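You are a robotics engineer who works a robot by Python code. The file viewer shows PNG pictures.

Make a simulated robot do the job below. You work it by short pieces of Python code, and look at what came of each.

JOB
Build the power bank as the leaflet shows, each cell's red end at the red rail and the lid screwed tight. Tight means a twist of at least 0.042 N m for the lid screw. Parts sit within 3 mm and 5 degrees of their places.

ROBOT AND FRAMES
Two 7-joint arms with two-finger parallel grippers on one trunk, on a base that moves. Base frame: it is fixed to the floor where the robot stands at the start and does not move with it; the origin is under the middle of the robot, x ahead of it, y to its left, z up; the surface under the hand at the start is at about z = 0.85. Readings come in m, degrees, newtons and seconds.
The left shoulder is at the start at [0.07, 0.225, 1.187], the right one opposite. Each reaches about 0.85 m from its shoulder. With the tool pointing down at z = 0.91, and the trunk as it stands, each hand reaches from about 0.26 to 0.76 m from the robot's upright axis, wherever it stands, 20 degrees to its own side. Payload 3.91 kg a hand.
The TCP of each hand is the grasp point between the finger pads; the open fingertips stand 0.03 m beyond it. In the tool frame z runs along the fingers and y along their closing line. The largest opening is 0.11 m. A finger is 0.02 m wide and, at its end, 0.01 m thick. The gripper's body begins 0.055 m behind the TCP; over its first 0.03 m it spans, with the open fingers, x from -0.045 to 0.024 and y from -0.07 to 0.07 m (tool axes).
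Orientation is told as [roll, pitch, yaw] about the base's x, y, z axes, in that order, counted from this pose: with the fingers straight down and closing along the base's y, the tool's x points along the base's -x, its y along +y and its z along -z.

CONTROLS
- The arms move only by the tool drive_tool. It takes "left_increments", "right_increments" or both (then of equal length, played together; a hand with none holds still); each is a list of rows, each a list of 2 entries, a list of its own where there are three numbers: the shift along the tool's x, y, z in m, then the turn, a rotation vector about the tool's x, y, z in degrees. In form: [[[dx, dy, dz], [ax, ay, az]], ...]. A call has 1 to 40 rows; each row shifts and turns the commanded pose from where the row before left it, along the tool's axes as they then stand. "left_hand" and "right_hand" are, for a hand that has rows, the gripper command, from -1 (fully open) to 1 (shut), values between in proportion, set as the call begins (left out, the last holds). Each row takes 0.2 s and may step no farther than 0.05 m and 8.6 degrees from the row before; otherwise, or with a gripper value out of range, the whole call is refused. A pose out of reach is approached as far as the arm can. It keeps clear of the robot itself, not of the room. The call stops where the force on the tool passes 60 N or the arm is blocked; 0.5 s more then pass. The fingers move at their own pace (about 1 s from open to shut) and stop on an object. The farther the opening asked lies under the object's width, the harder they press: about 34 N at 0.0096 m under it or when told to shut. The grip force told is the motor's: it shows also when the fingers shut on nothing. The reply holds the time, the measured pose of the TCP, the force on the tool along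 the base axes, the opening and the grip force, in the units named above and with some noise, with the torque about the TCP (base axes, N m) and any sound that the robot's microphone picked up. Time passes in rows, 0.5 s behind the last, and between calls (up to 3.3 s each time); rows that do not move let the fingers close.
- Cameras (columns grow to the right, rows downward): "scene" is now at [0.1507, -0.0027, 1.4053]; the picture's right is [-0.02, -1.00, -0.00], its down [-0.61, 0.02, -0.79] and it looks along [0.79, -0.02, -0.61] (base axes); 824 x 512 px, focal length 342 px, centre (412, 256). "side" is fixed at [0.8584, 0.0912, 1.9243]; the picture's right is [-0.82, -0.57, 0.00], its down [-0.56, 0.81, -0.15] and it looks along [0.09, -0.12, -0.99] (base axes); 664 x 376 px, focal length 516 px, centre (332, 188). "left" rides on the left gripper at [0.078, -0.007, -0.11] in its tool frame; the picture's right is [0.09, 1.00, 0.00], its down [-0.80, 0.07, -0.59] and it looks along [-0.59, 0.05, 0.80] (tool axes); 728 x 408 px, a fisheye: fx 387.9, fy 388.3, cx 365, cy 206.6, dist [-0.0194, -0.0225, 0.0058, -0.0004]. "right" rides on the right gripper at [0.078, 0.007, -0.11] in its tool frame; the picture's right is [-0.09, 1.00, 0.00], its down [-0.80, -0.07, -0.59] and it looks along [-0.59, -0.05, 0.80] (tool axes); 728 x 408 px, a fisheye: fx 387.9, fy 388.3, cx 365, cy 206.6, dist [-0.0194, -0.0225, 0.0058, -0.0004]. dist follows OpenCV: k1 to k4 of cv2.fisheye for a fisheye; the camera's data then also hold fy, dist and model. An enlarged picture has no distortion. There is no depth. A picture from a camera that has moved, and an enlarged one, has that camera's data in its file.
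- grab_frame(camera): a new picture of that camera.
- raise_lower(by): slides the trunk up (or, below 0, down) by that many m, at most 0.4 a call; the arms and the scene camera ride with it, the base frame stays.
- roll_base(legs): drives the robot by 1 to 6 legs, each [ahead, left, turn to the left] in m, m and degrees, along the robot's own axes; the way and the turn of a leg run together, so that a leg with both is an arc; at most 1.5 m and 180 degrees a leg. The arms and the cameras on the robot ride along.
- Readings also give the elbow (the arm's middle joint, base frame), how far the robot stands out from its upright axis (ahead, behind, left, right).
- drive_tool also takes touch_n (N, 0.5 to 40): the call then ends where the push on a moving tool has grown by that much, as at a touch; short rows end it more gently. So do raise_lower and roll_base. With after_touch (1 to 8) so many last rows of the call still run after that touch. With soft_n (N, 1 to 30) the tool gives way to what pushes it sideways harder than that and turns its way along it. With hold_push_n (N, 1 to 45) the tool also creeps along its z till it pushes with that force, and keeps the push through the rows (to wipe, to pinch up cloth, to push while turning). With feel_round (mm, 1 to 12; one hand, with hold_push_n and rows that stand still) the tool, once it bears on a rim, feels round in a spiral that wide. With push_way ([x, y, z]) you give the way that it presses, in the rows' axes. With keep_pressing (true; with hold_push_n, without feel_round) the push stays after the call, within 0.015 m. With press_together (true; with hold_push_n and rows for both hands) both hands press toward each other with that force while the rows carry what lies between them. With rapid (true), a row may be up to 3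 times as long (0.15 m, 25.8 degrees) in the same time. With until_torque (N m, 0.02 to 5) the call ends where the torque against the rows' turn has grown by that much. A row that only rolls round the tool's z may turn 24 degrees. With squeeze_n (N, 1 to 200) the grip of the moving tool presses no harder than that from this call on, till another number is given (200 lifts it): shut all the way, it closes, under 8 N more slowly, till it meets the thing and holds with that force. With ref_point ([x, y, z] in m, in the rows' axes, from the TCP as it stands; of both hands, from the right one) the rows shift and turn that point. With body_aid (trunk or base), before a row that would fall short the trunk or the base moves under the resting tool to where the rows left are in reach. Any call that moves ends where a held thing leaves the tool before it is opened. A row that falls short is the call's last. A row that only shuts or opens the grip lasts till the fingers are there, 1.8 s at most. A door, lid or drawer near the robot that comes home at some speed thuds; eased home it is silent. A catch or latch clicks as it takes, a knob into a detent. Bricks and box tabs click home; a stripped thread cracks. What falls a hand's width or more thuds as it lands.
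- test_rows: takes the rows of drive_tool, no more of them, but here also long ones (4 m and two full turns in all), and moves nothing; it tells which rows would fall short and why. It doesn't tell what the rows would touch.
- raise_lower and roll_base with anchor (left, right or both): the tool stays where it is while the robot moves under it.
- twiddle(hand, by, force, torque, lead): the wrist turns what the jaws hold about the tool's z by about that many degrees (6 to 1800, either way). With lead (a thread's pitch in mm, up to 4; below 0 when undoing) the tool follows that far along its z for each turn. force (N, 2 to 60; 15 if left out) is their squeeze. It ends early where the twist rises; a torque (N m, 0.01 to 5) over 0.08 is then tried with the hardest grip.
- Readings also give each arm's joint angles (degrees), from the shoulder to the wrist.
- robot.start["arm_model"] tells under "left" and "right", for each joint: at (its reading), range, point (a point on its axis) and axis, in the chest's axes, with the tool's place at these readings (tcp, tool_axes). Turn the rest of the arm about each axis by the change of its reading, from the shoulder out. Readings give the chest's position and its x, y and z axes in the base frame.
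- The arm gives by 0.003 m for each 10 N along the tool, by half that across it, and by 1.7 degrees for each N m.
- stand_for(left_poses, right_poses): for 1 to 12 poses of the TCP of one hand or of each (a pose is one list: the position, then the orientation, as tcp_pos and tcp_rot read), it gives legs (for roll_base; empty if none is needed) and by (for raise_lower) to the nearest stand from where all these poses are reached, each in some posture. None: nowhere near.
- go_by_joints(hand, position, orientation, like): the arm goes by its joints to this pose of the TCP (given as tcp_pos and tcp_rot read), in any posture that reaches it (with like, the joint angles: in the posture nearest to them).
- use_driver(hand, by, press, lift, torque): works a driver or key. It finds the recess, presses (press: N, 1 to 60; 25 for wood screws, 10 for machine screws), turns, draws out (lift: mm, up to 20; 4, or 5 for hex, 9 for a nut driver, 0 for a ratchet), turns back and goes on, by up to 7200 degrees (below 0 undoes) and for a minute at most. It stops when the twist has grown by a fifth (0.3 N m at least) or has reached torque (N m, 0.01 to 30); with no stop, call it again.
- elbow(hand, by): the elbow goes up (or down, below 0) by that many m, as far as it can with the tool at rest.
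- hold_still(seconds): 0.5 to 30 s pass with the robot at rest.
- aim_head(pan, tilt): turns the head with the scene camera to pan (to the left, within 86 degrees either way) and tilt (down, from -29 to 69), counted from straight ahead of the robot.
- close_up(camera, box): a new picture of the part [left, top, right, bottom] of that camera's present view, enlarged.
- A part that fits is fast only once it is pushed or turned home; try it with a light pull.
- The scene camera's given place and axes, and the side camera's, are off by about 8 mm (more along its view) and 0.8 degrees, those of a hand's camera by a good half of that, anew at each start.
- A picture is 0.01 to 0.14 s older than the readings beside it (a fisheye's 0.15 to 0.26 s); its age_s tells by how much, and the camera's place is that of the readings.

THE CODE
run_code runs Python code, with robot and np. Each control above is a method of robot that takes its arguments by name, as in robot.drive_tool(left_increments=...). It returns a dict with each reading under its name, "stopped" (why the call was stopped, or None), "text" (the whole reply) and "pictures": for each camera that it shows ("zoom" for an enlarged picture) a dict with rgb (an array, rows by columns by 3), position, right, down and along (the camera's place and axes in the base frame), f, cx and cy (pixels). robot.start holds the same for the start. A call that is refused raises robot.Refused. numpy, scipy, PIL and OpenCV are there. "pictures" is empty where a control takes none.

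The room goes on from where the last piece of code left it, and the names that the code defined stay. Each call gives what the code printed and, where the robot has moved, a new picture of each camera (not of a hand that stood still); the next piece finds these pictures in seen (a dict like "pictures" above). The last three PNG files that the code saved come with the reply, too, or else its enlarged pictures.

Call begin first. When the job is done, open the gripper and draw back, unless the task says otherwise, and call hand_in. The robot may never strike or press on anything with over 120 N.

Request:
begin()

```text
The code runs in /workdir/runs/start0.
clock: 0.0
left_tcp_pos: [0.513, 0.1642, 1.1239]
left_tcp_rot: [0.0, 0.0, 0.1]
left_ft_force: [-0.4, -0.2, -0.1]
left_wrist_torque: [0.0, -0.03, 0.02]
left_opening: 0.1099
left_grip_force: 0.1
left_joint angles: [136.6, 25.3, -122.2, 88.0, -83.7, 41.2, 142.9]
left_elbow: [0.2688, 0.337, 1.384]
right_tcp_pos: [0.4655, -0.2141, 1.1442]
right_tcp_rot: [0.0, 0.0, 0.0]
right_ft_force: [0.0, 0.0, 0.2]
right_wrist_torque: [-0.01, 0.0, -0.01]
right_opening: 0.1101
right_grip_force: 0.2
right_joint angles: [-30.5, 146.2, 49.3, 100.9, -81.4, 45.0, 142.8]
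right_elbow: [0.213, -0.379, 1.4013]
trunk travel left (down, up): [-0.682, 0.258]
robot x, y, heading: [-0.0028, 0.0015, -0.0]
stands out: [0.565, 0.265, 0.417, 0.459]
chest position: [0.0041, -0.0006, 1.187]
chest axes: [[1.0, 0.0, -0.0041], [0.0, 1.0, 0.0003], [0.0041, -0.0003, 1.0]]
head pan, tilt: [-1.4, 37.4]
at 0 s; pictures: scene, right, left, side
```

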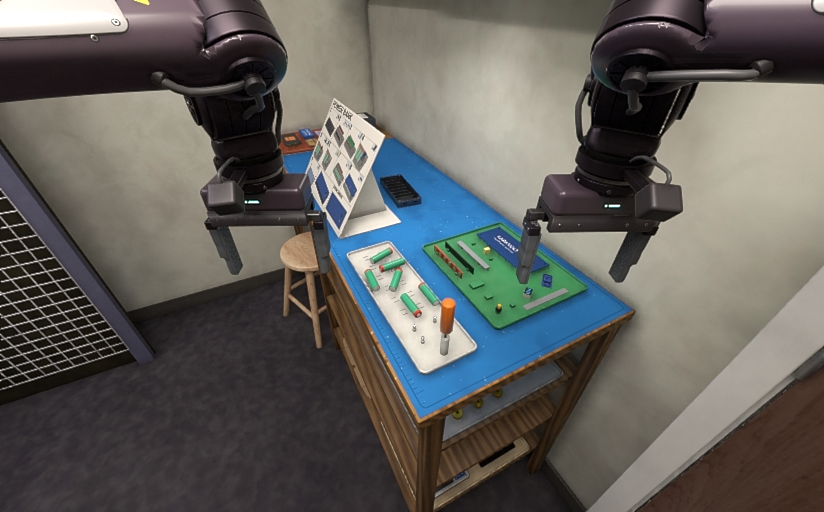

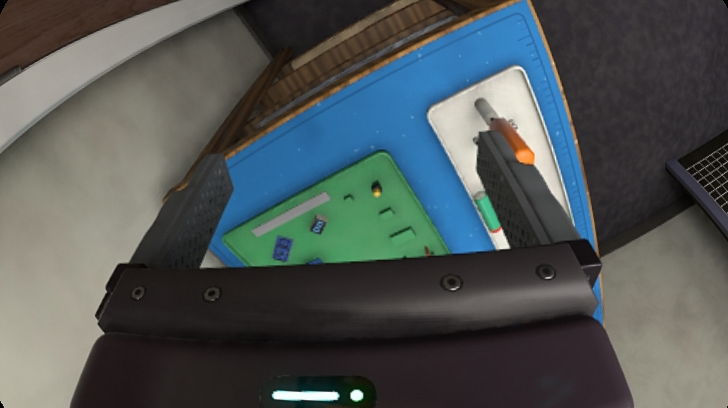

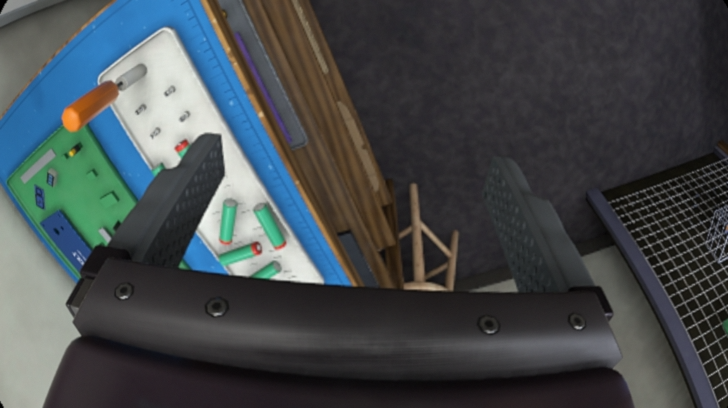

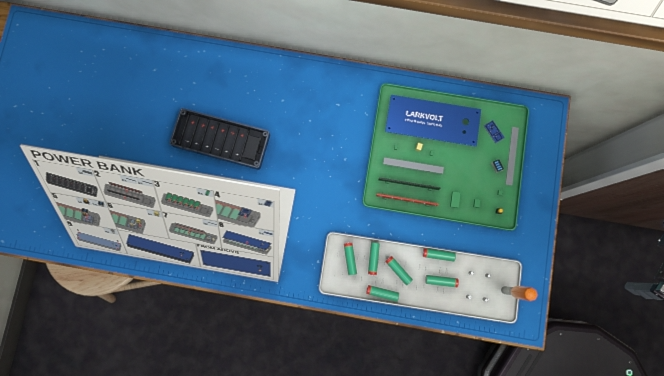

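```python
from PIL import Image
def sv(p,name):
    Image.fromarray(np.asarray(p['rgb']).astype('uint8')).save(name)
r=robot.close_up(camera='side',box=[10,135,300,295]); sv(r['pictures']['zoom'],'a.png'); print(r['text'])
r=robot.close_up(camera='side',box=[350,70,550,240]); sv(r['pictures']['zoom'],'b.png')
r=robot.close_up(camera='scene',box=[295,90,405,245]); sv(r['pictures']['zoom'],'c.png')
print(robot.start.keys()); print(robot.start['arm_model'])
```

```text
2.29 times; it has an f, cx and cy of its own
dict_keys(['stopped', 'text', 'clock', 'left_tcp_pos', 'left_tcp_rot', 'left_ft_force', 'left_wrist_torque', 'left_opening', 'left_grip_force', 'left_joint angles', 'left_elbow', 'right_tcp_pos', 'right_tcp_rot', 'right_ft_force', 'right_wrist_torque', 'right_opening', 'right_grip_force', 'right_joint angles', 'right_elbow', 'trunk travel left (down, up)', 'robot x, y, heading', 'stands out', 'chest position', 'chest axes', 'head pan, tilt', 'pictures', 'arm_model'])
{'left': {'at': [136.62, 25.29, -122.18, 87.99, -83.74, 41.18, 142.92], 'range': [[-66.0, 170.0], [-23.0, 147.0], [-147.0, 147.0], [2.0, 144.0], [-84.0, 84.0], [-115.0, 115.0], [-172.0, 172.0]], 'point': [[0.0651, 0.1553, 0.0004], [0.0651, 0.2253, 0.0004], [0.1208, 0.2638, 0.0598], [0.2633, 0.3382, 0.1963], [0.4625, 0.1336, 0.1876], [0.5023, 0.1633, 0.1314], [0.5027, 0.1633, 0.0765]], 'axis': [[0.0, -1.0, 0.0003], [-0.7297, 0.0002, 0.6838], [-0.6183, -0.4273, -0.6596], [0.462, 0.4813, -0.7449], [-0.5956, -0.4539, -0.6627], [-0.6029, 0.7978, -0.0047], [-0.0075, 0.0002, 1.0]], 'slides': [False, False, False, False, False, False, False], 'tcp': [0.5037, 0.1633, -0.0585], 'tool_axes': [[-1.0, 0.0001, -0.0075], [0.0001, 1.0, -0.0002], [0.0075, -0.0002, -1.0]]}, 'right': {'at': [-30.47, 146.2, 49.33, 100.93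, -81.42, 45.04, 142.85], 'range': [[-66.0, 170.0], [-23.0, 147.0], [-147.0, 147.0], [2.0, 144.0], [-84.0, 84.0], [-115.0, 115.0], [-172.0, 172.0]], 'point': [[0.0651, -0.1547, 0.0005], [0.0651, -0.2247, 0.0005], [0.1028, -0.2747, 0.0652], [0.2062, -0.3789, 0.2167], [0.4117, -0.181, 0.2023], [0.4544, -0.2131, 0.1496], [0.4548, -0.2131, 0.0946]], 'axis': [[0.0, -1.0, 0.0003], [-0.864, 0.0001, 0.5035], [0.4184, -0.5561, 0.7181], [-0.4728, 0.5417, 0.695], [0.5579, -0.4265, 0.7119], [0.6039, 0.797, 0.0042], [0.0074, -0.0003, -1.0]], 'slides': [False, False, False, False, False, False, False], 'tcp': [0.4558, -0.2131, -0.0404], 'tool_axes': [[-1.0, 0.0, -0.0074], [0.0, 1.0, -0.0003], [0.0074, -0.0003, -1.0]]}}
at 0 s; pictures: a.png, b.png, c.png
```

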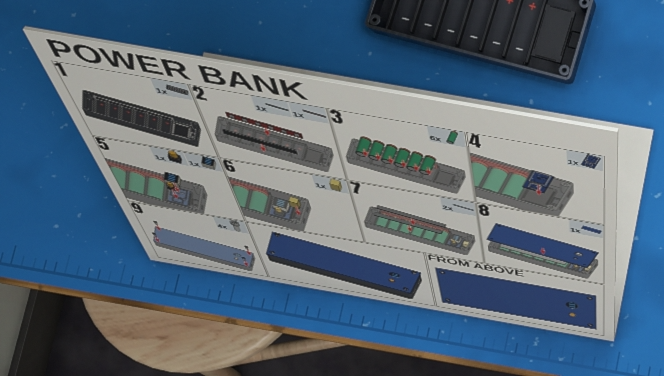

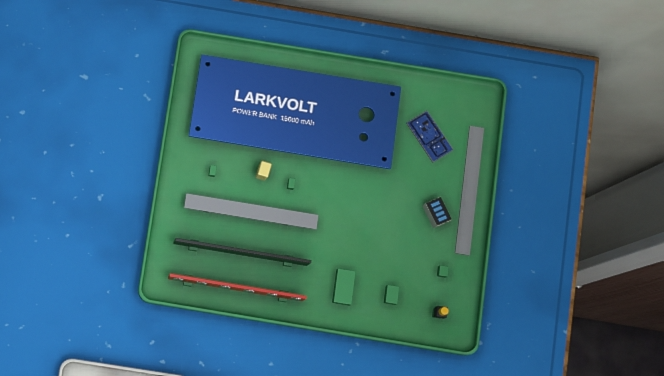

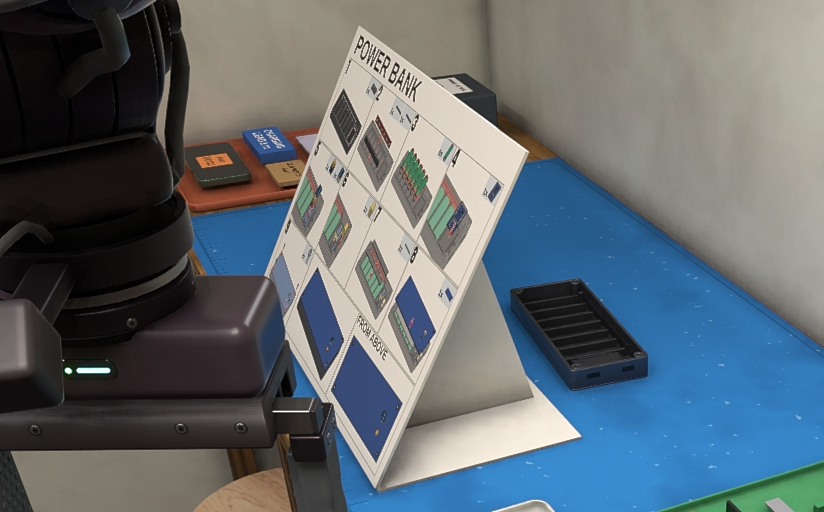

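```python
import cv2
from scipy.spatial.transform import Rotation as Rot
def ray(p,u,v):
    if p.get('dist') is not None and p.get('model','')!='':
        K=np.array([[p['f'],0,p['cx']],[0,p.get('fy',p['f']),p['cy']],[0,0,1]])
        xy=cv2.fisheye.undistortPoints(np.array([[[u,v]]],float),K,np.array(p['dist'],float))[0,0]
        x,y=xy
    else:
        x=(u-p['cx'])/p['f']; y=(v-p['cy'])/p['f']
    d=x*np.array(p['right'])+y*np.array(p['down'])+np.array(p['along'])
    return np.array(p['position']),d/np.linalg.norm(d)
def onz(p,u,v,z):
    o,d=ray(p,u,v); return o+d*(z-o[2])/d[2]
def tri(obs):
    A=np.zeros((3,3));b=np.zeros(3)
    rs=[ray(*o) for o in obs]
    for o,d in rs:
        M=np.eye(3)-np.outer(d,d);A+=M;b+=M@o
    X=np.linalg.solve(A,b)
    return X,[round(float(np.linalg.norm(np.cross(X-o,d))),4) for o,d in rs]
np.set_printoptions(precision=4,suppress=True)
P=robot.start['pictures']
for k in P: print(k,{a:b for a,b in P[k].items() if a!='rgb'})
for n,uv in dict(cFR=(545,347),cBR=(571,96),cFL=(0,250),cBL=(8,5),case=(220,138),lid=(434,119),drv=(508,290),cells=(400,270),leafR=(278,282),leafL=(75,250),stool=(90,270)).items():
    print(n,onz(P['side'],*uv,0.85))
print(tri([(P['side'],545,347),(P['scene'],419,421)]),tri([(P['side'],571,96),(P['scene'],635,311)]))
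print(tri([(P['side'],295,189),(P['scene'],384,136)]),tri([(P['side'],21,146),(P['scene'],335,98)]))
for i,b in enumerate([[20,150,130,215],[110,160,220,225],[180,175,290,240]]):
    r=robot.close_up(camera='side',box=b); sv(r['pictures']['zoom'],f'a{i}.png')
```

```text
scene {'position': array([ 0.1507, -0.0027,  1.4053]), 'right': array([-0.0246, -0.9997, -0.0002]), 'down': array([-0.61  ,  0.0152, -0.7923]), 'along': array([ 0.792 , -0.0194, -0.6102]), 'f': 341.7, 'cx': 412.0, 'cy': 256.0, 'age_s': 0.092}
right {'position': array([ 0.3874, -0.2064,  1.2524]), 'right': array([ 0.0878,  0.9961, -0.001 ]), 'down': array([ 0.802 , -0.0702,  0.593 ]), 'along': array([ 0.5908, -0.0529, -0.8052]), 'f': 387.9, 'cx': 365.0, 'cy': 206.6, 'fy': 388.3, 'dist': array([-0.0194, -0.0225,  0.0058, -0.0004]), 'model': 'fisheye', 'age_s': 0.173}
left {'position': array([0.4341, 0.1567, 1.235 ]), 'right': array([-0.0879,  0.9961, -0.0006]), 'down': array([0.8012, 0.071 , 0.5941]), 'along': array([ 0.5919,  0.0517, -0.8043]), 'f': 387.9, 'cx': 365.0, 'cy': 206.6, 'fy': 388.3, 'dist': array([-0.0194, -0.0225,  0.0058, -0.0004]), 'model': 'fisheye', 'age_s': 0.235}
side {'position': array([0.8584, 0.0912, 1.9243]), 'right': array([-0.8213, -0.5705,  0.    ]), 'down': array([-0.5639,  0.8118, -0.1517]), 'along': array([ 0.0865, -0.1246, -0.9884]), 'f': 516.5, 'cx': 332.0, 'cy': 188.0, 'age_s': 0.08}
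cFR [ 0.4165 -0.0229  0.85  ]
cBR [ 0.6426 -0.5046  0.85  ]
cFL [1.4419 0.4536 0.85  ]
cBL [1.7796 0.0287 0.85  ]
case [1.2106 0.0035 0.85  ]
lid [ 0.858  -0.2924  0.85  ]
drv [ 0.5369 -0.0762  0.85  ]
cells [0.7405 0.016  0.85  ]
leafR [0.9321 0.1787 0.85  ]
leafL [1.3146 0.3652 0.85  ]
stool [1.2635 0.3794 0.85  ]
(array([ 0.422 , -0.021 ,  0.8634]), [0.0005, 0.0005]) (array([ 0.6464, -0.494 ,  0.866 ]), [0.0016, 0.0016])
(array([0.9725, 0.0348, 1.1359]), [0.0091, 0.0091]) (array([1.3679, 0.2185, 1.1304]), [0.0029, 0.0029])
at 0 s; pictures: a0.png, a1.png, a2.png
```

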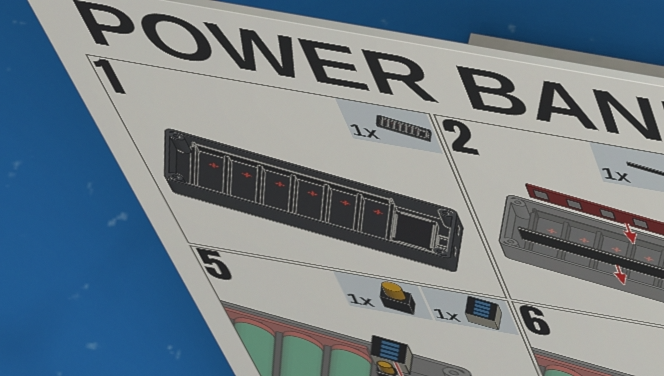

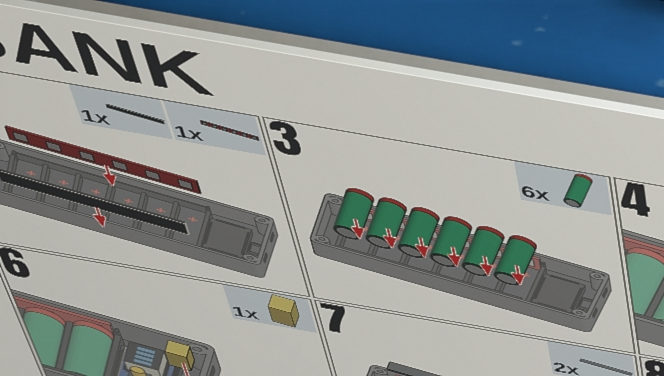

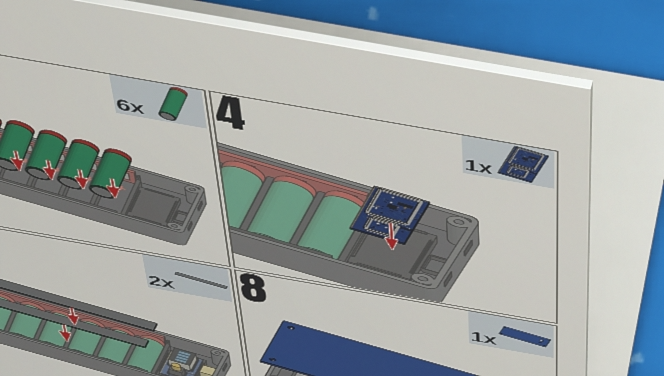

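```python
r=robot.raise_lower(by=0.15); print(r['text'])
for i,(pan,tilt) in enumerate([(45,50),(85,45),(0,68)]):
    robot.aim_head(pan=pan,tilt=tilt); r=robot.grab_frame(camera='scene'); p=r['pictures']['scene']; sv(p,f'a{i}.png'); globals()[f'look{i}']=p
print(onz(P['scene'],320,348,0),onz(P['scene'],285,315,0),onz(P['scene'],150,362,0),onz(P['scene'],0,402,0))
print(tri([(P['side'],85,262),(P['scene'],303,252)]))
```

```text
clock: 2.4
left_tcp_pos: [0.5141, 0.1642, 1.2733]
left_tcp_rot: [0.0, 0.1, 0.1]
left_ft_force: [-0.3, 0.8, -0.1]
left_wrist_torque: [0.0, 0.0, 0.0]
left_opening: 0.1099
left_grip_force: 0.1
left_joint angles: [136.6, 25.4, -122.2, 88.1, -83.7, 41.1, 142.9]
left_elbow: [0.2695, 0.3354, 1.5328]
right_tcp_pos: [0.4656, -0.2128, 1.2915]
right_tcp_rot: [0.0, 0.1, 0.0]
right_ft_force: [0.5, -0.3, -0.6]
right_wrist_torque: [-0.02, -0.01, 0.02]
right_opening: 0.1101
right_grip_force: 0.1
right_joint angles: [-30.6, 146.2, 49.4, 100.9, -81.5, 45.0, 142.9]
right_elbow: [0.2106, -0.3791, 1.5526]
trunk travel left (down, up): [-0.832, 0.108]
robot x, y, heading: [-0.0028, 0.0015, -0.0]
stands out: [0.566, 0.265, 0.417, 0.459]
chest position: [0.0058, -0.0004, 1.3363]
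chest axes: [[1.0, 0.0, -0.0045], [0.0, 1.0, 0.0002], [0.0045, -0.0002, 1.0]]
head pan, tilt: [-1.4, 37.4]
[1.2333 0.4305 0.    ] [1.4598 0.6648 0.    ] [1.1714 1.2318 0.    ] [0.9819 1.7641 0.    ]
(array([1.4429, 0.4779, 0.4431]), [0.0012, 0.0012])
at 7 s; pictures: scene, right, left, side, a0.png, a1.png, a2.png
```

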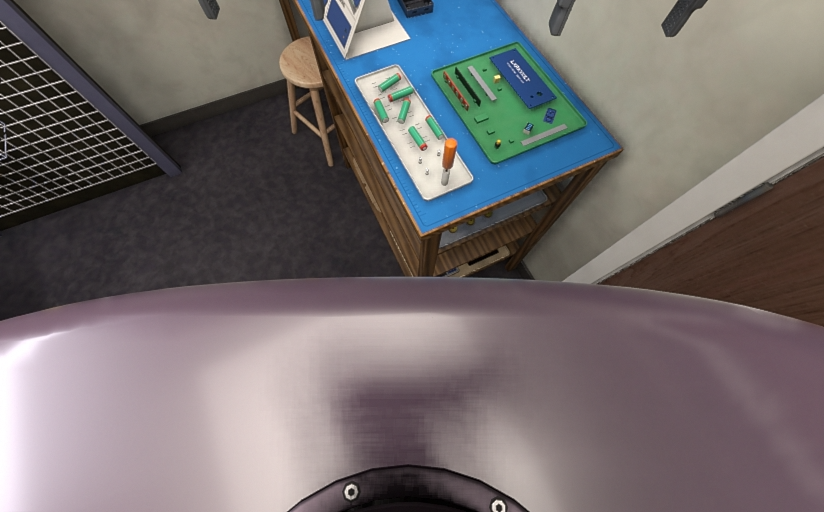

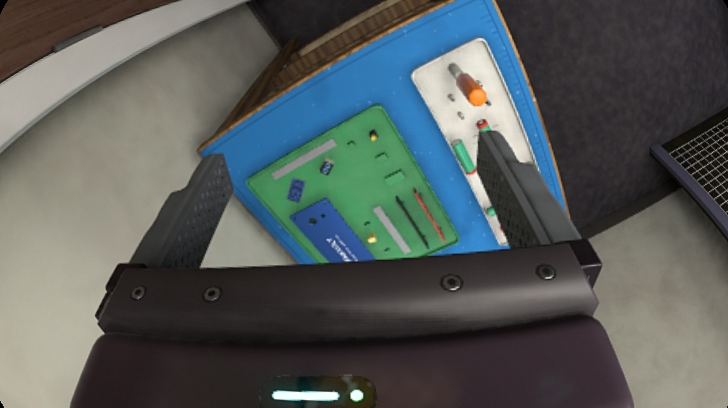

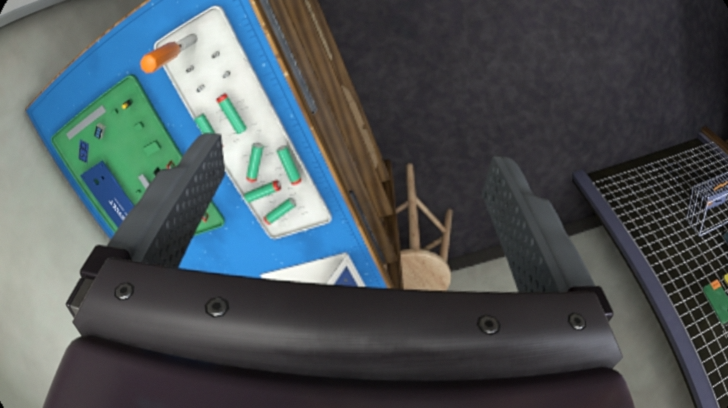

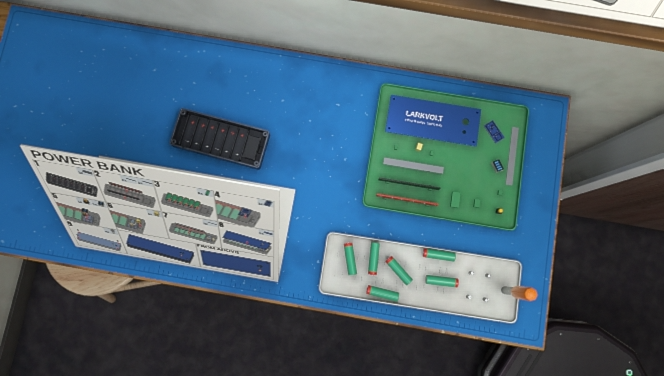

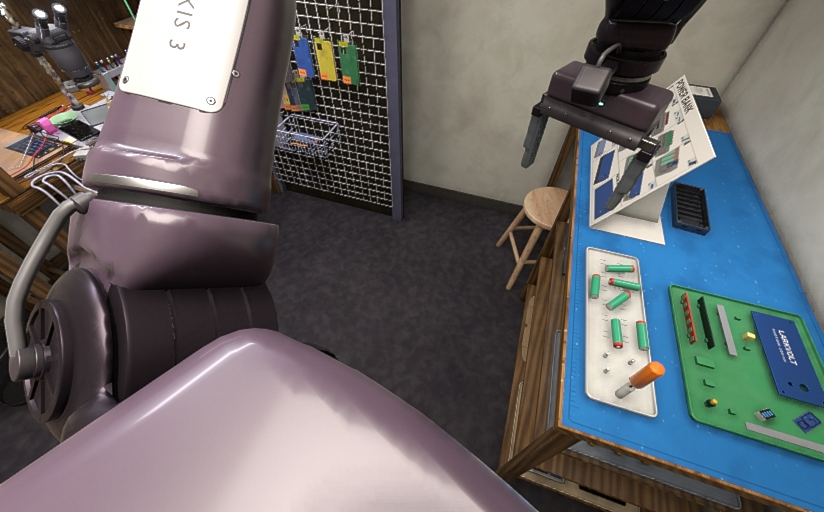

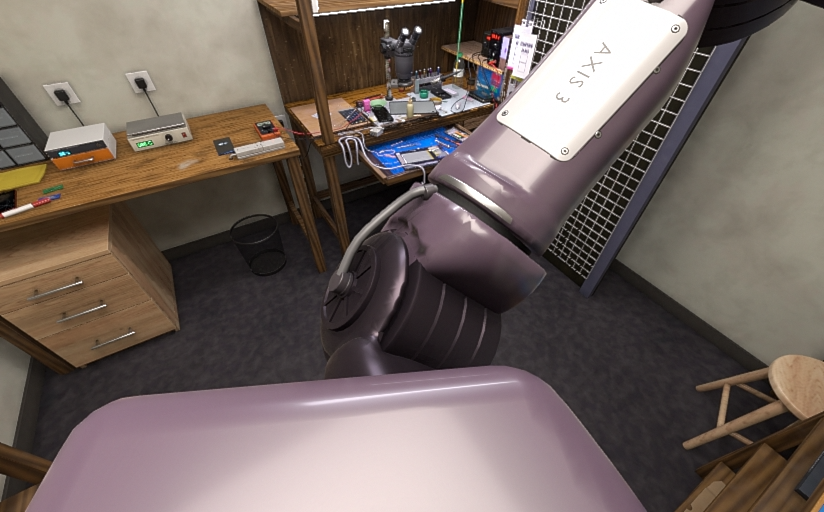

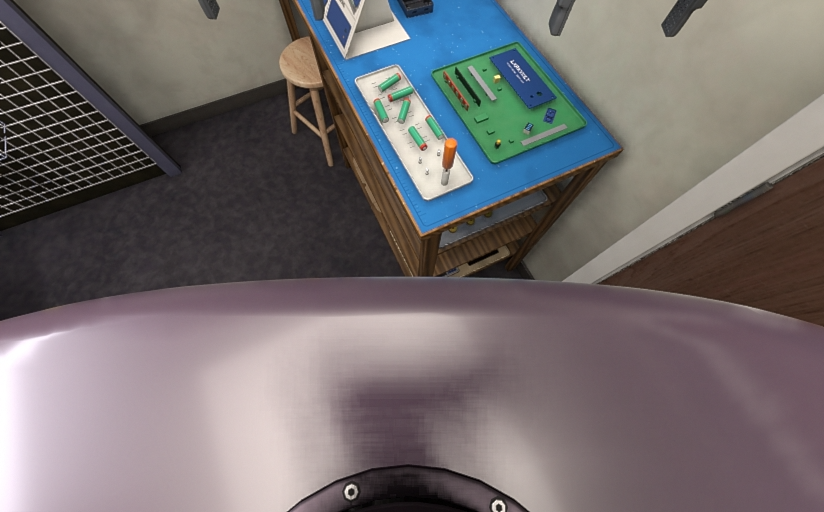

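```python
robot.aim_head(pan=0,tilt=40)
r=robot.roll_base(legs=[[0.05,0.52,0],[0.64,0.15,0],[0,0,-65]]); print(r['text'])
```

```text
clock: 19.2
left_tcp_pos: [1.043, 0.2635, 1.2739]
left_tcp_rot: [0.1, 0.1, -66.8]
left_ft_force: [0.4, -0.3, 0.5]
left_wrist_torque: [0.02, -0.07, 0.0]
left_opening: 0.1099
left_grip_force: 0.1
left_joint angles: [136.6, 25.2, -122.2, 87.9, -83.9, 41.2, 142.8]
left_elbow: [1.1104, 0.5549, 1.5288]
right_tcp_pos: [0.6778, 0.1587, 1.2924]
right_tcp_rot: [0.0, 0.1, -66.6]
right_ft_force: [-0.3, 0.8, 0.2]
right_wrist_torque: [0.0, -0.01, -0.03]
right_opening: 0.1101
right_grip_force: 0.1
right_joint angles: [-30.5, 146.1, 49.5, 101.0, -81.5, 45.0, 142.8]
right_elbow: [0.4265, 0.3275, 1.553]
trunk travel left (down, up): [-0.832, 0.108]
robot x, y, heading: [0.6906, 0.6734, -66.6]
stands out: [0.566, 0.265, 0.415, 0.461]
chest position: [0.6923, 0.6651, 1.3373]
chest axes: [[0.3961, -0.9182, -0.0041], [0.9182, 0.3961, 0.0012], [0.0005, -0.0042, 1.0]]
head pan, tilt: [0.1, 40.0]
at 19 s; pictures: scene, right, left, side
```

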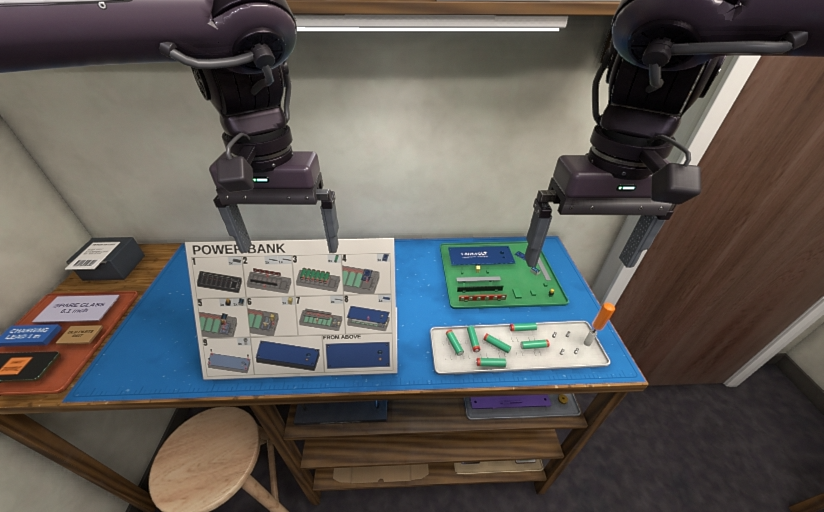

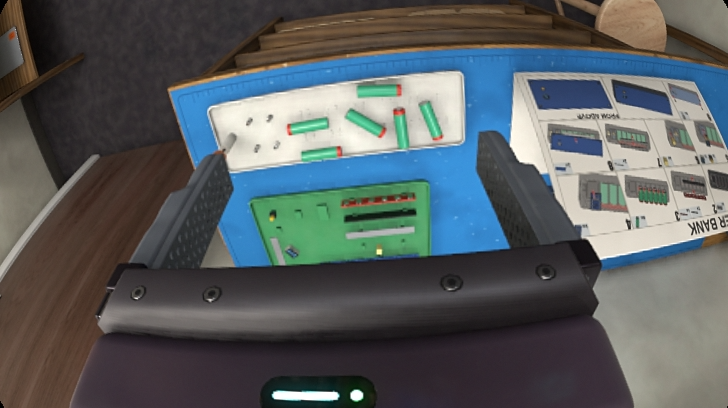

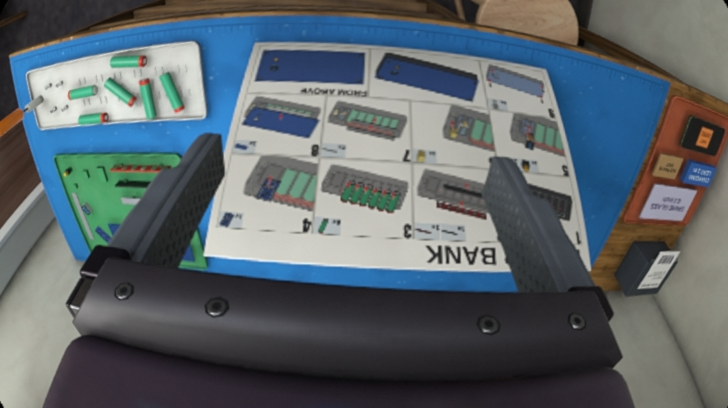

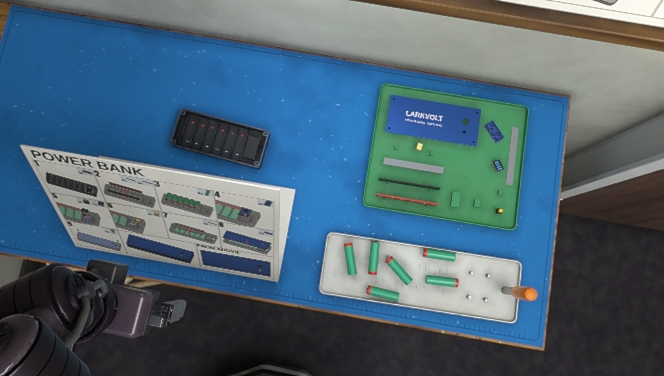

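```python
def zoom(cam,box,name=None,rot=False):
    p=robot.close_up(camera=cam,box=[int(round(b)) for b in box])['pictures']['zoom']
    if name:
        im=np.asarray(p['rgb']).astype('uint8')
        Image.fromarray(im[::-1,::-1] if rot else im).save(name)
    return p
def grid(ims,cols,name):
    h=max(i.shape[0] for i in ims);w=max(i.shape[1] for i in ims)
    rows=(len(ims)+cols-1)//cols
    G=np.zeros((rows*h,cols*w,3),'uint8')
    for k,i in enumerate(ims): G[(k//cols)*h:(k//cols)*h+i.shape[0],(k%cols)*w:(k%cols)*w+i.shape[1]]=i
    Image.fromarray(G).save(name)
ims=[zoom('left',b)['rgb'][::-1,::-1] for b in [[405,160,525,240],[305,158,425,240],[210,150,330,235],[220,88,340,158]]]
grid(ims,2,'a0.png')
ims=[zoom('left',b)['rgb'][::-1,::-1] for b in [[485,105,575,175],[405,100,505,170],[315,93,425,160],[475,55,565,118]]]
grid(ims,2,'a1.png')
ims=[zoom('left',b)['rgb'][::-1,::-1] for b in [[365,42,490,110],[248,40,372,102]]]+[zoom('scene',[190,252,295,335])['rgb'],zoom('scene',[290,252,395,335])['rgb']]
grid(ims,2,'a2.png')
```

```text
at 19 s; pictures: a0.png, a1.png, a2.png
```

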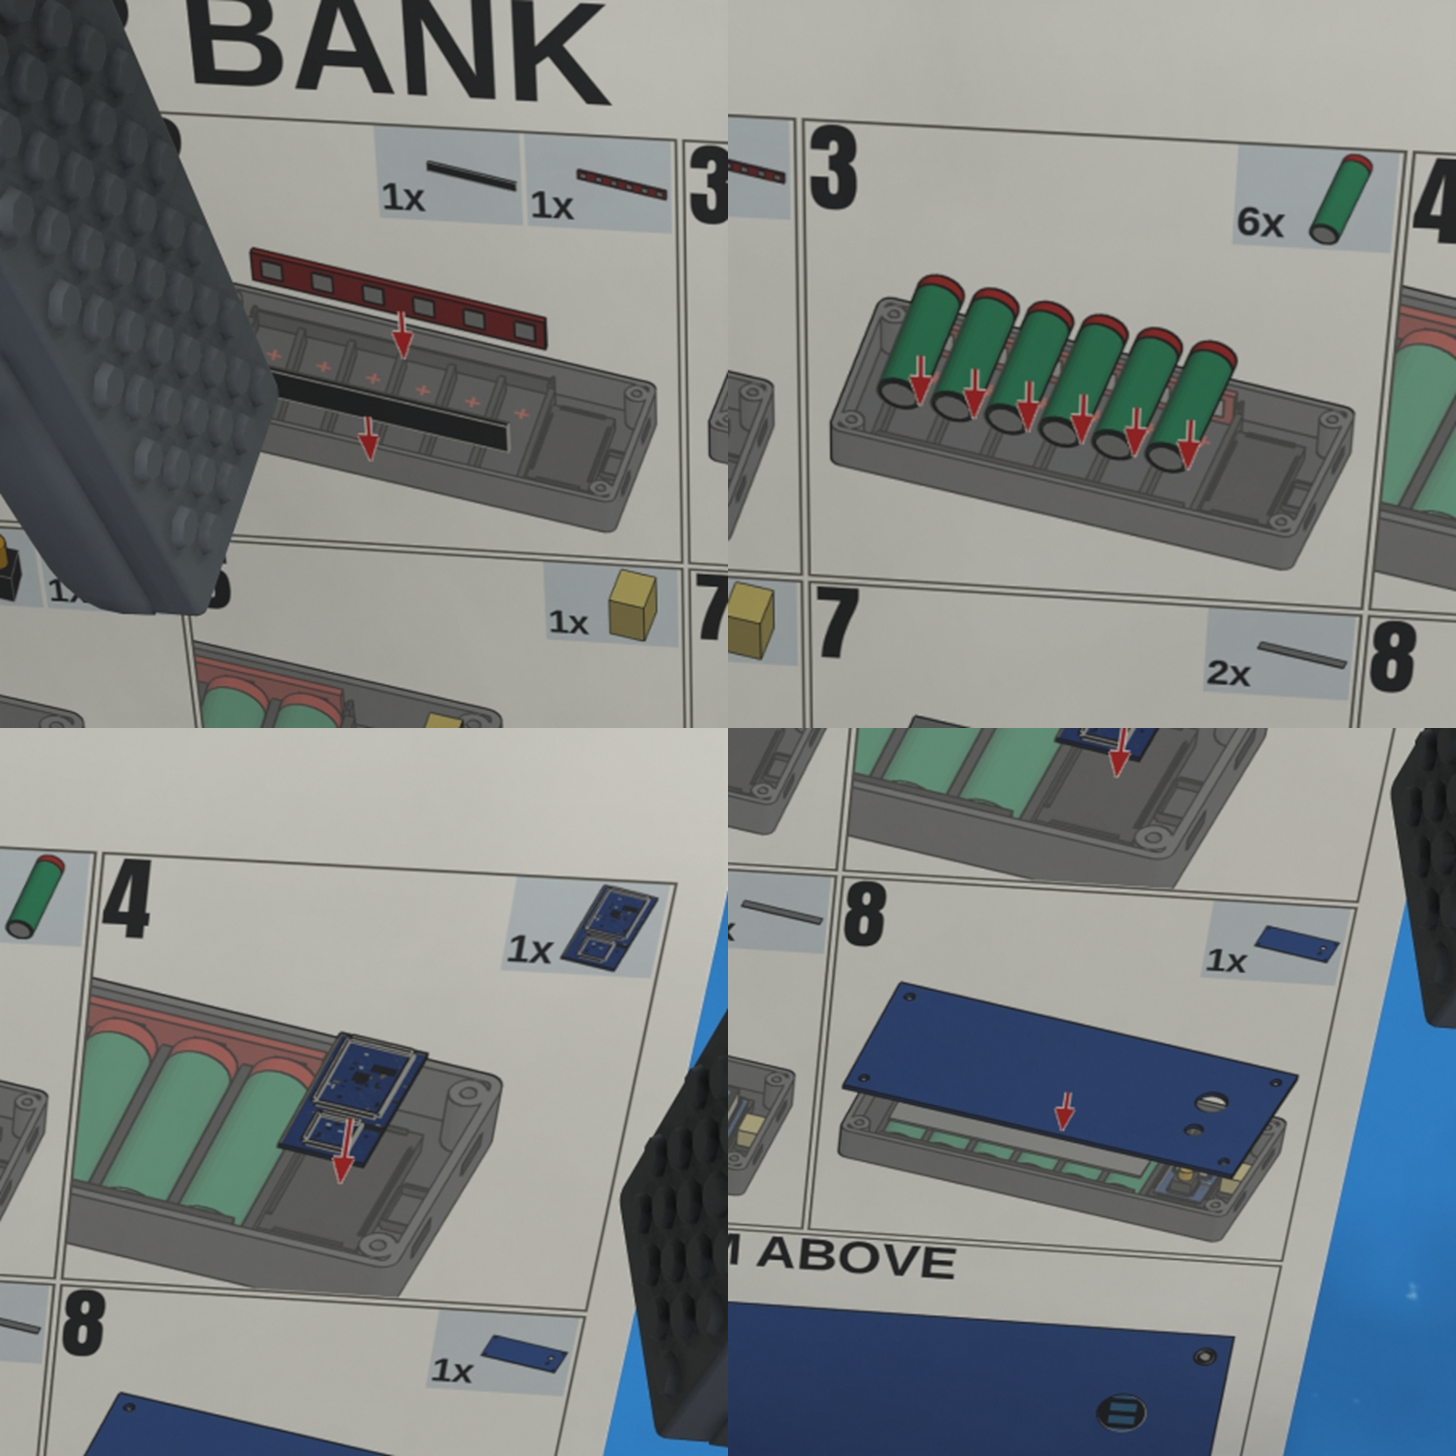

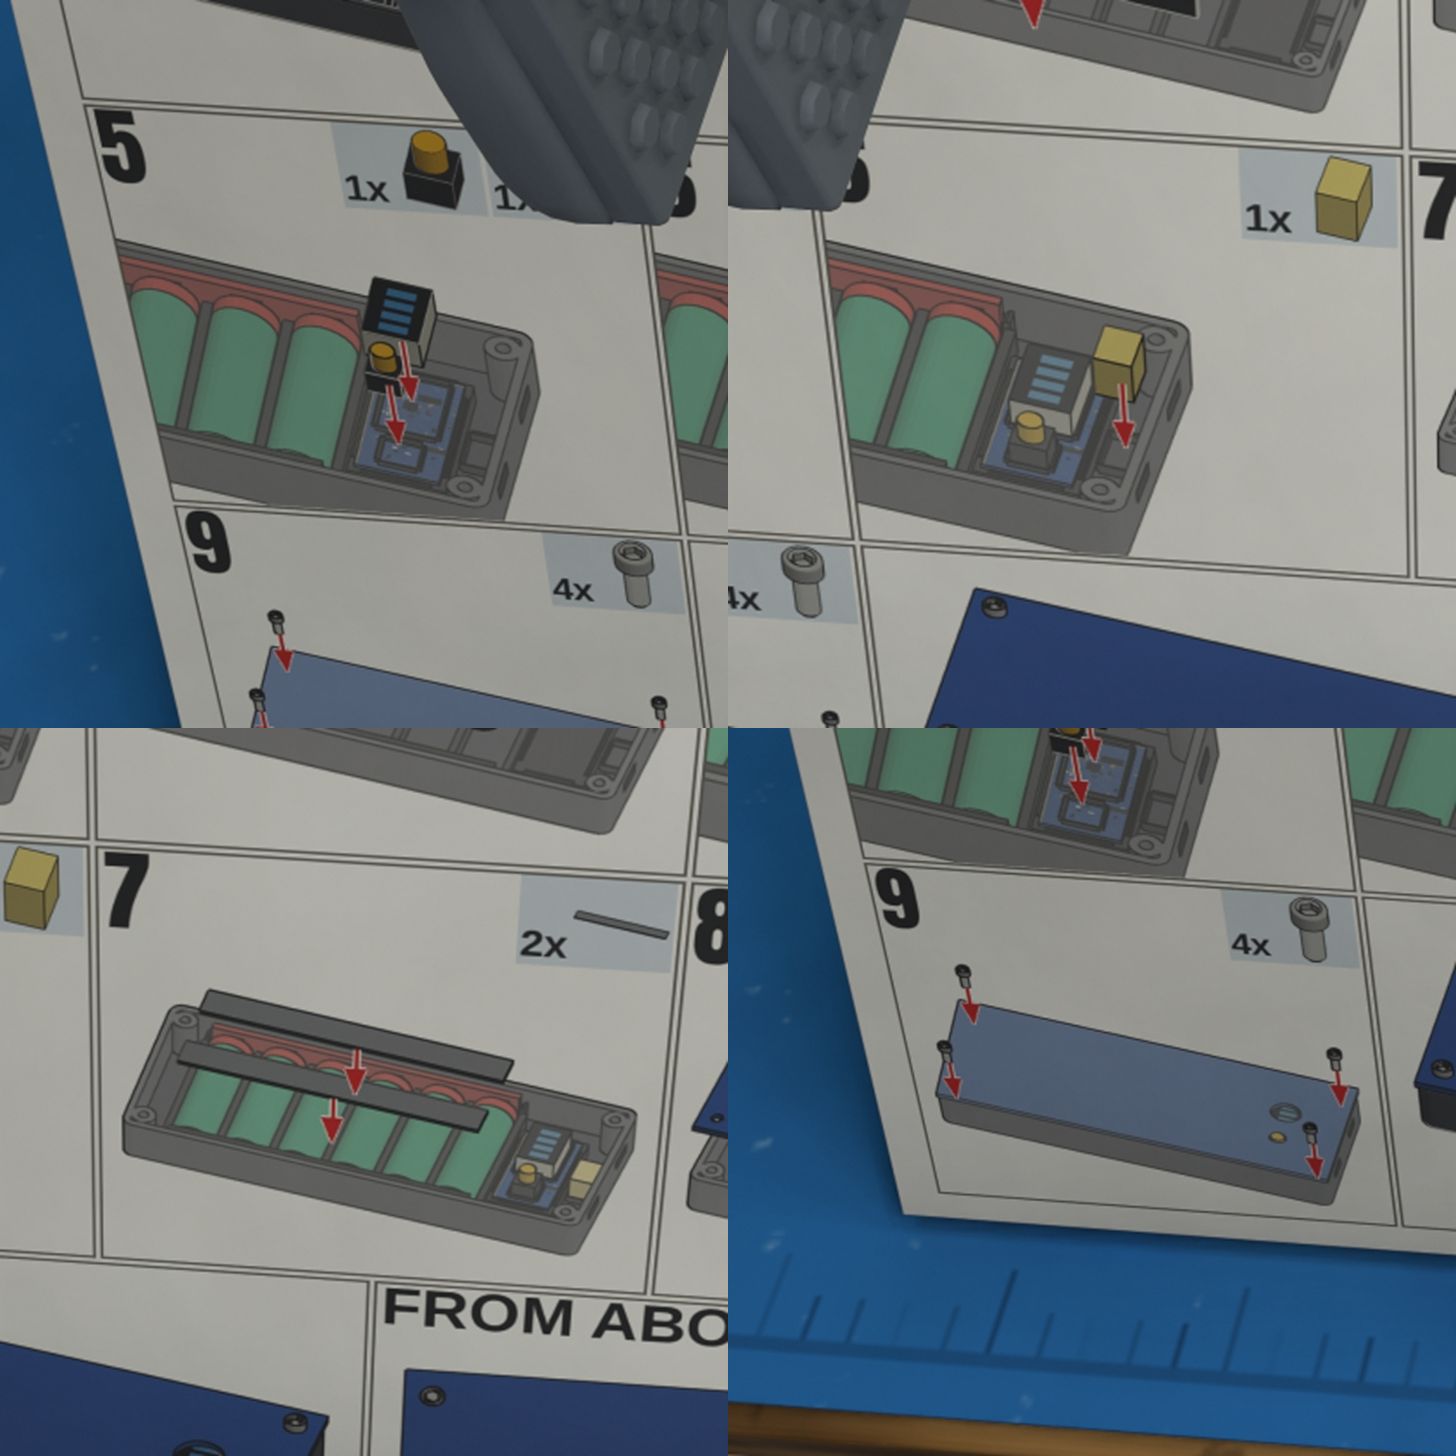

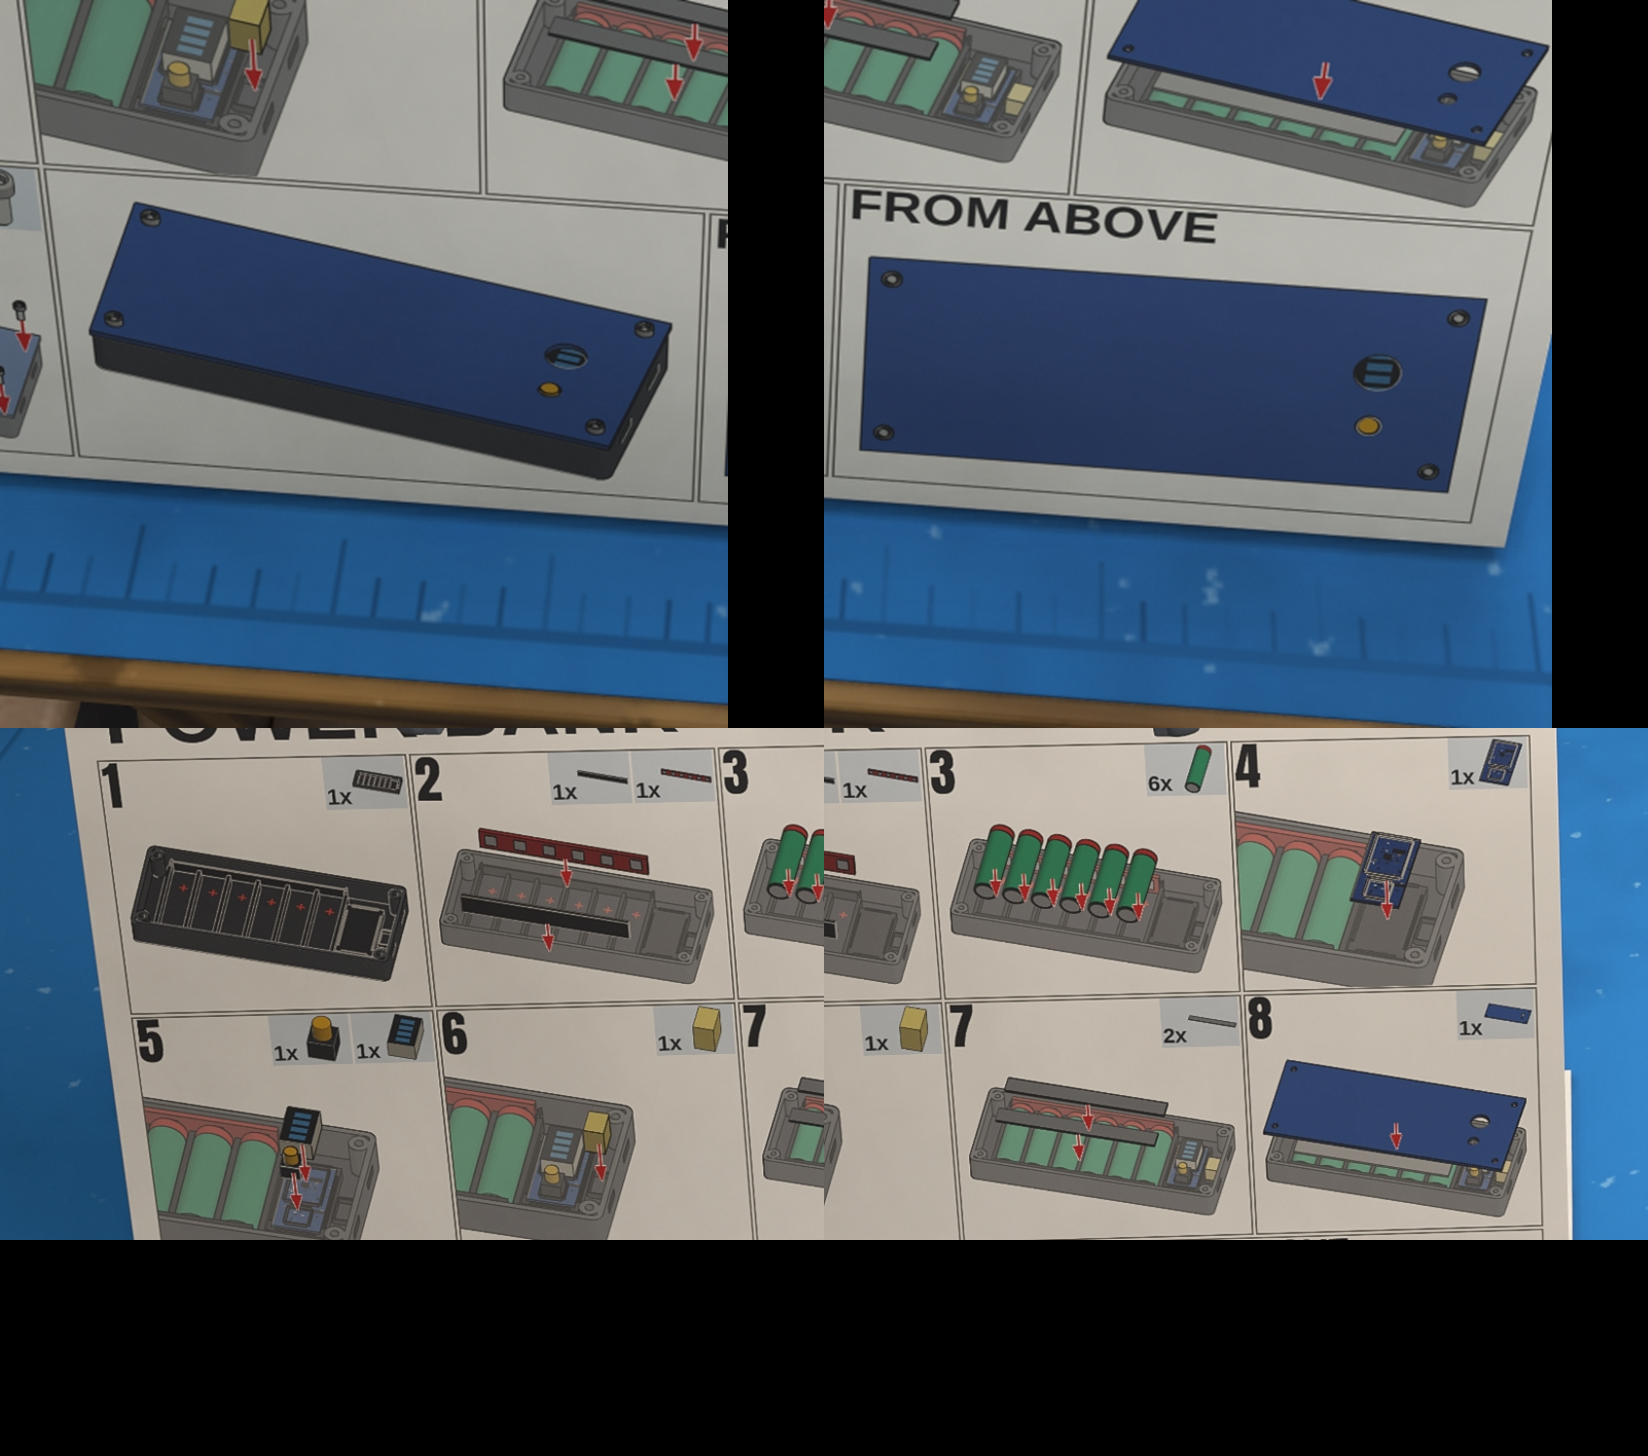

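```python
import pickle,time
TH=np.radians(25.0)
O=np.array([0.42,-0.022,0.0])
RB=np.array([[-np.cos(TH),np.sin(TH),0],[-np.sin(TH),-np.cos(TH),0],[0,0,1]])  # columns: bench X (right), Y (inward), Z
def toB(p): return RB.T@(np.array(p)-O)
def toW(p): return RB@np.array(p)+O
R0=np.diag([-1.,1,-1])
def rpyR(rpy): return Rot.from_euler('xyz',rpy,degrees=True).as_matrix()@R0
def Rz(a): return Rot.from_euler('z',a,degrees=True).as_matrix()
def Rx(a): return Rot.from_euler('x',a,degrees=True).as_matrix()
def Ry(a): return Rot.from_euler('y',a,degrees=True).as_matrix()
RD=RB.T@rpyR([0,0,-65])
def ori(psi,tx=0,ty=0): return Rz(psi)@RD@Ry(ty)@Rx(tx)
LAST={}
def upd(r):
    for k,v in r.items():
        if k not in('pictures',): LAST[k]=v
    return r
def pose(h,r=None):
    r=r or LAST
    return toB(r[h+'_tcp_pos']),RB.T@rpyR(r[h+'_tcp_rot'])
def psi_of(R):
    e=Rot.from_matrix(R@RD.T).as_euler('xyz',degrees=True); return e
def st(h,r=None):
    r=r or LAST
    p,R=pose(h,r)
    print(h[0].upper(),'p',np.round(p*1000,1),'rot',np.round(psi_of(R),1),'F',np.round(RB.T@np.array(r[h+'_ft_force']),1),'open',round(r[h+'_opening']*1000,1),'grip',r[h+'_grip_force'],'q',np.round(r[h+'_joint angles']).astype(int),'stop:',r.get('stopped'))
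    ex=[l for l in r['text'].split('\n') if not any(l.startswith(k) for k in('clock','left_','right_','trunk travel','robot x','stands out','chest','head pan'))]
    if ex: print('   ',ex)
def mkrows(p0,Ra,p1,Rb,step=0.03,astep=6,nmin=1):
    rv=Rot.from_matrix(Ra.T@Rb).as_rotvec()
    n=max(nmin,int(np.ceil(np.linalg.norm(p1-p0)/step)),int(np.ceil(np.degrees(np.linalg.norm(rv))/astep)))
    rows=[];R=Ra.copy();dR=Rot.from_rotvec(rv/n).as_matrix()
    for i in range(n):
        rows.append([(R.T@(p1-p0)/n).tolist(),np.degrees(rv/n).tolist()]);R=R@dR
    return rows
Z=[[0,0,0],[0,0,0]]
def drive(h,rows,g=None,**kw):
    a={h+'_increments':rows}
    if g is not None: a[h+'_hand']=float(g)
    return upd(robot.drive_tool(**a,**kw))
L=[]
for i in range(6):
    r=upd(robot.hold_still(seconds=0.5)); L.append(np.r_[np.array(r['right_tcp_pos'])*1000,r['right_tcp_rot'],r['right_ft_force']])
print(np.array(L)); st('left'); st('right')
t=time.time(); r=drive('left',[Z]); print(time.time()-t, r['pictures'].keys()); st('left')
r=robot.grab_frame(camera='left'); print(r.keys()); print(r['text'])
```

```text
[[ 681.   157.7 1292.3    0.     0.1  -66.5   -0.4   -0.5    0.3]
 [ 681.1  157.8 1292.3    0.     0.1  -66.5    0.1   -0.3    0.7]
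 [ 680.9  157.7 1292.3    0.     0.1  -66.5   -0.5    0.5   -0.1]
 [ 680.9  157.7 1292.3    0.     0.1  -66.5   -0.3   -0.4   -0.5]
 [ 680.9  157.7 1292.3    0.     0.1  -66.5   -0.1   -0.4    0.4]
 [ 680.9  157.7 1292.3    0.     0.1  -66.5   -0.6    0.3    0.5]]
L p [-686.6    3.5 1273.8] rot [-0.1  0.1 -1.6] F [ 0.5 -0.2 -0.1] open 109.9 grip 0.1 q [ 137   25 -122   88  -84   41  143] stop: None
R p [-312.4  -52.6 1292.3] rot [-0.1  0.  -1.5] F [ 0.4 -0.5  0.5] open 110.1 grip 0.1 q [-30 146  49 101 -82  45 143] stop: None
0.546776294708252 dict_keys([])
L p [-686.9    2.8 1274.3] rot [-0.1  0.1 -1.6] F [-0.4  0.4 -0.5] open 109.9 grip 0.0 q [ 137   26 -122   88  -84   41  143] stop: None
    ["left joints allow a turn about the tool's z of: [330.0, -30.0]"]
dict_keys(['stopped', 'text', 'taken', 'pictures'])
taken
at 23 s; pictures: scene, side
```

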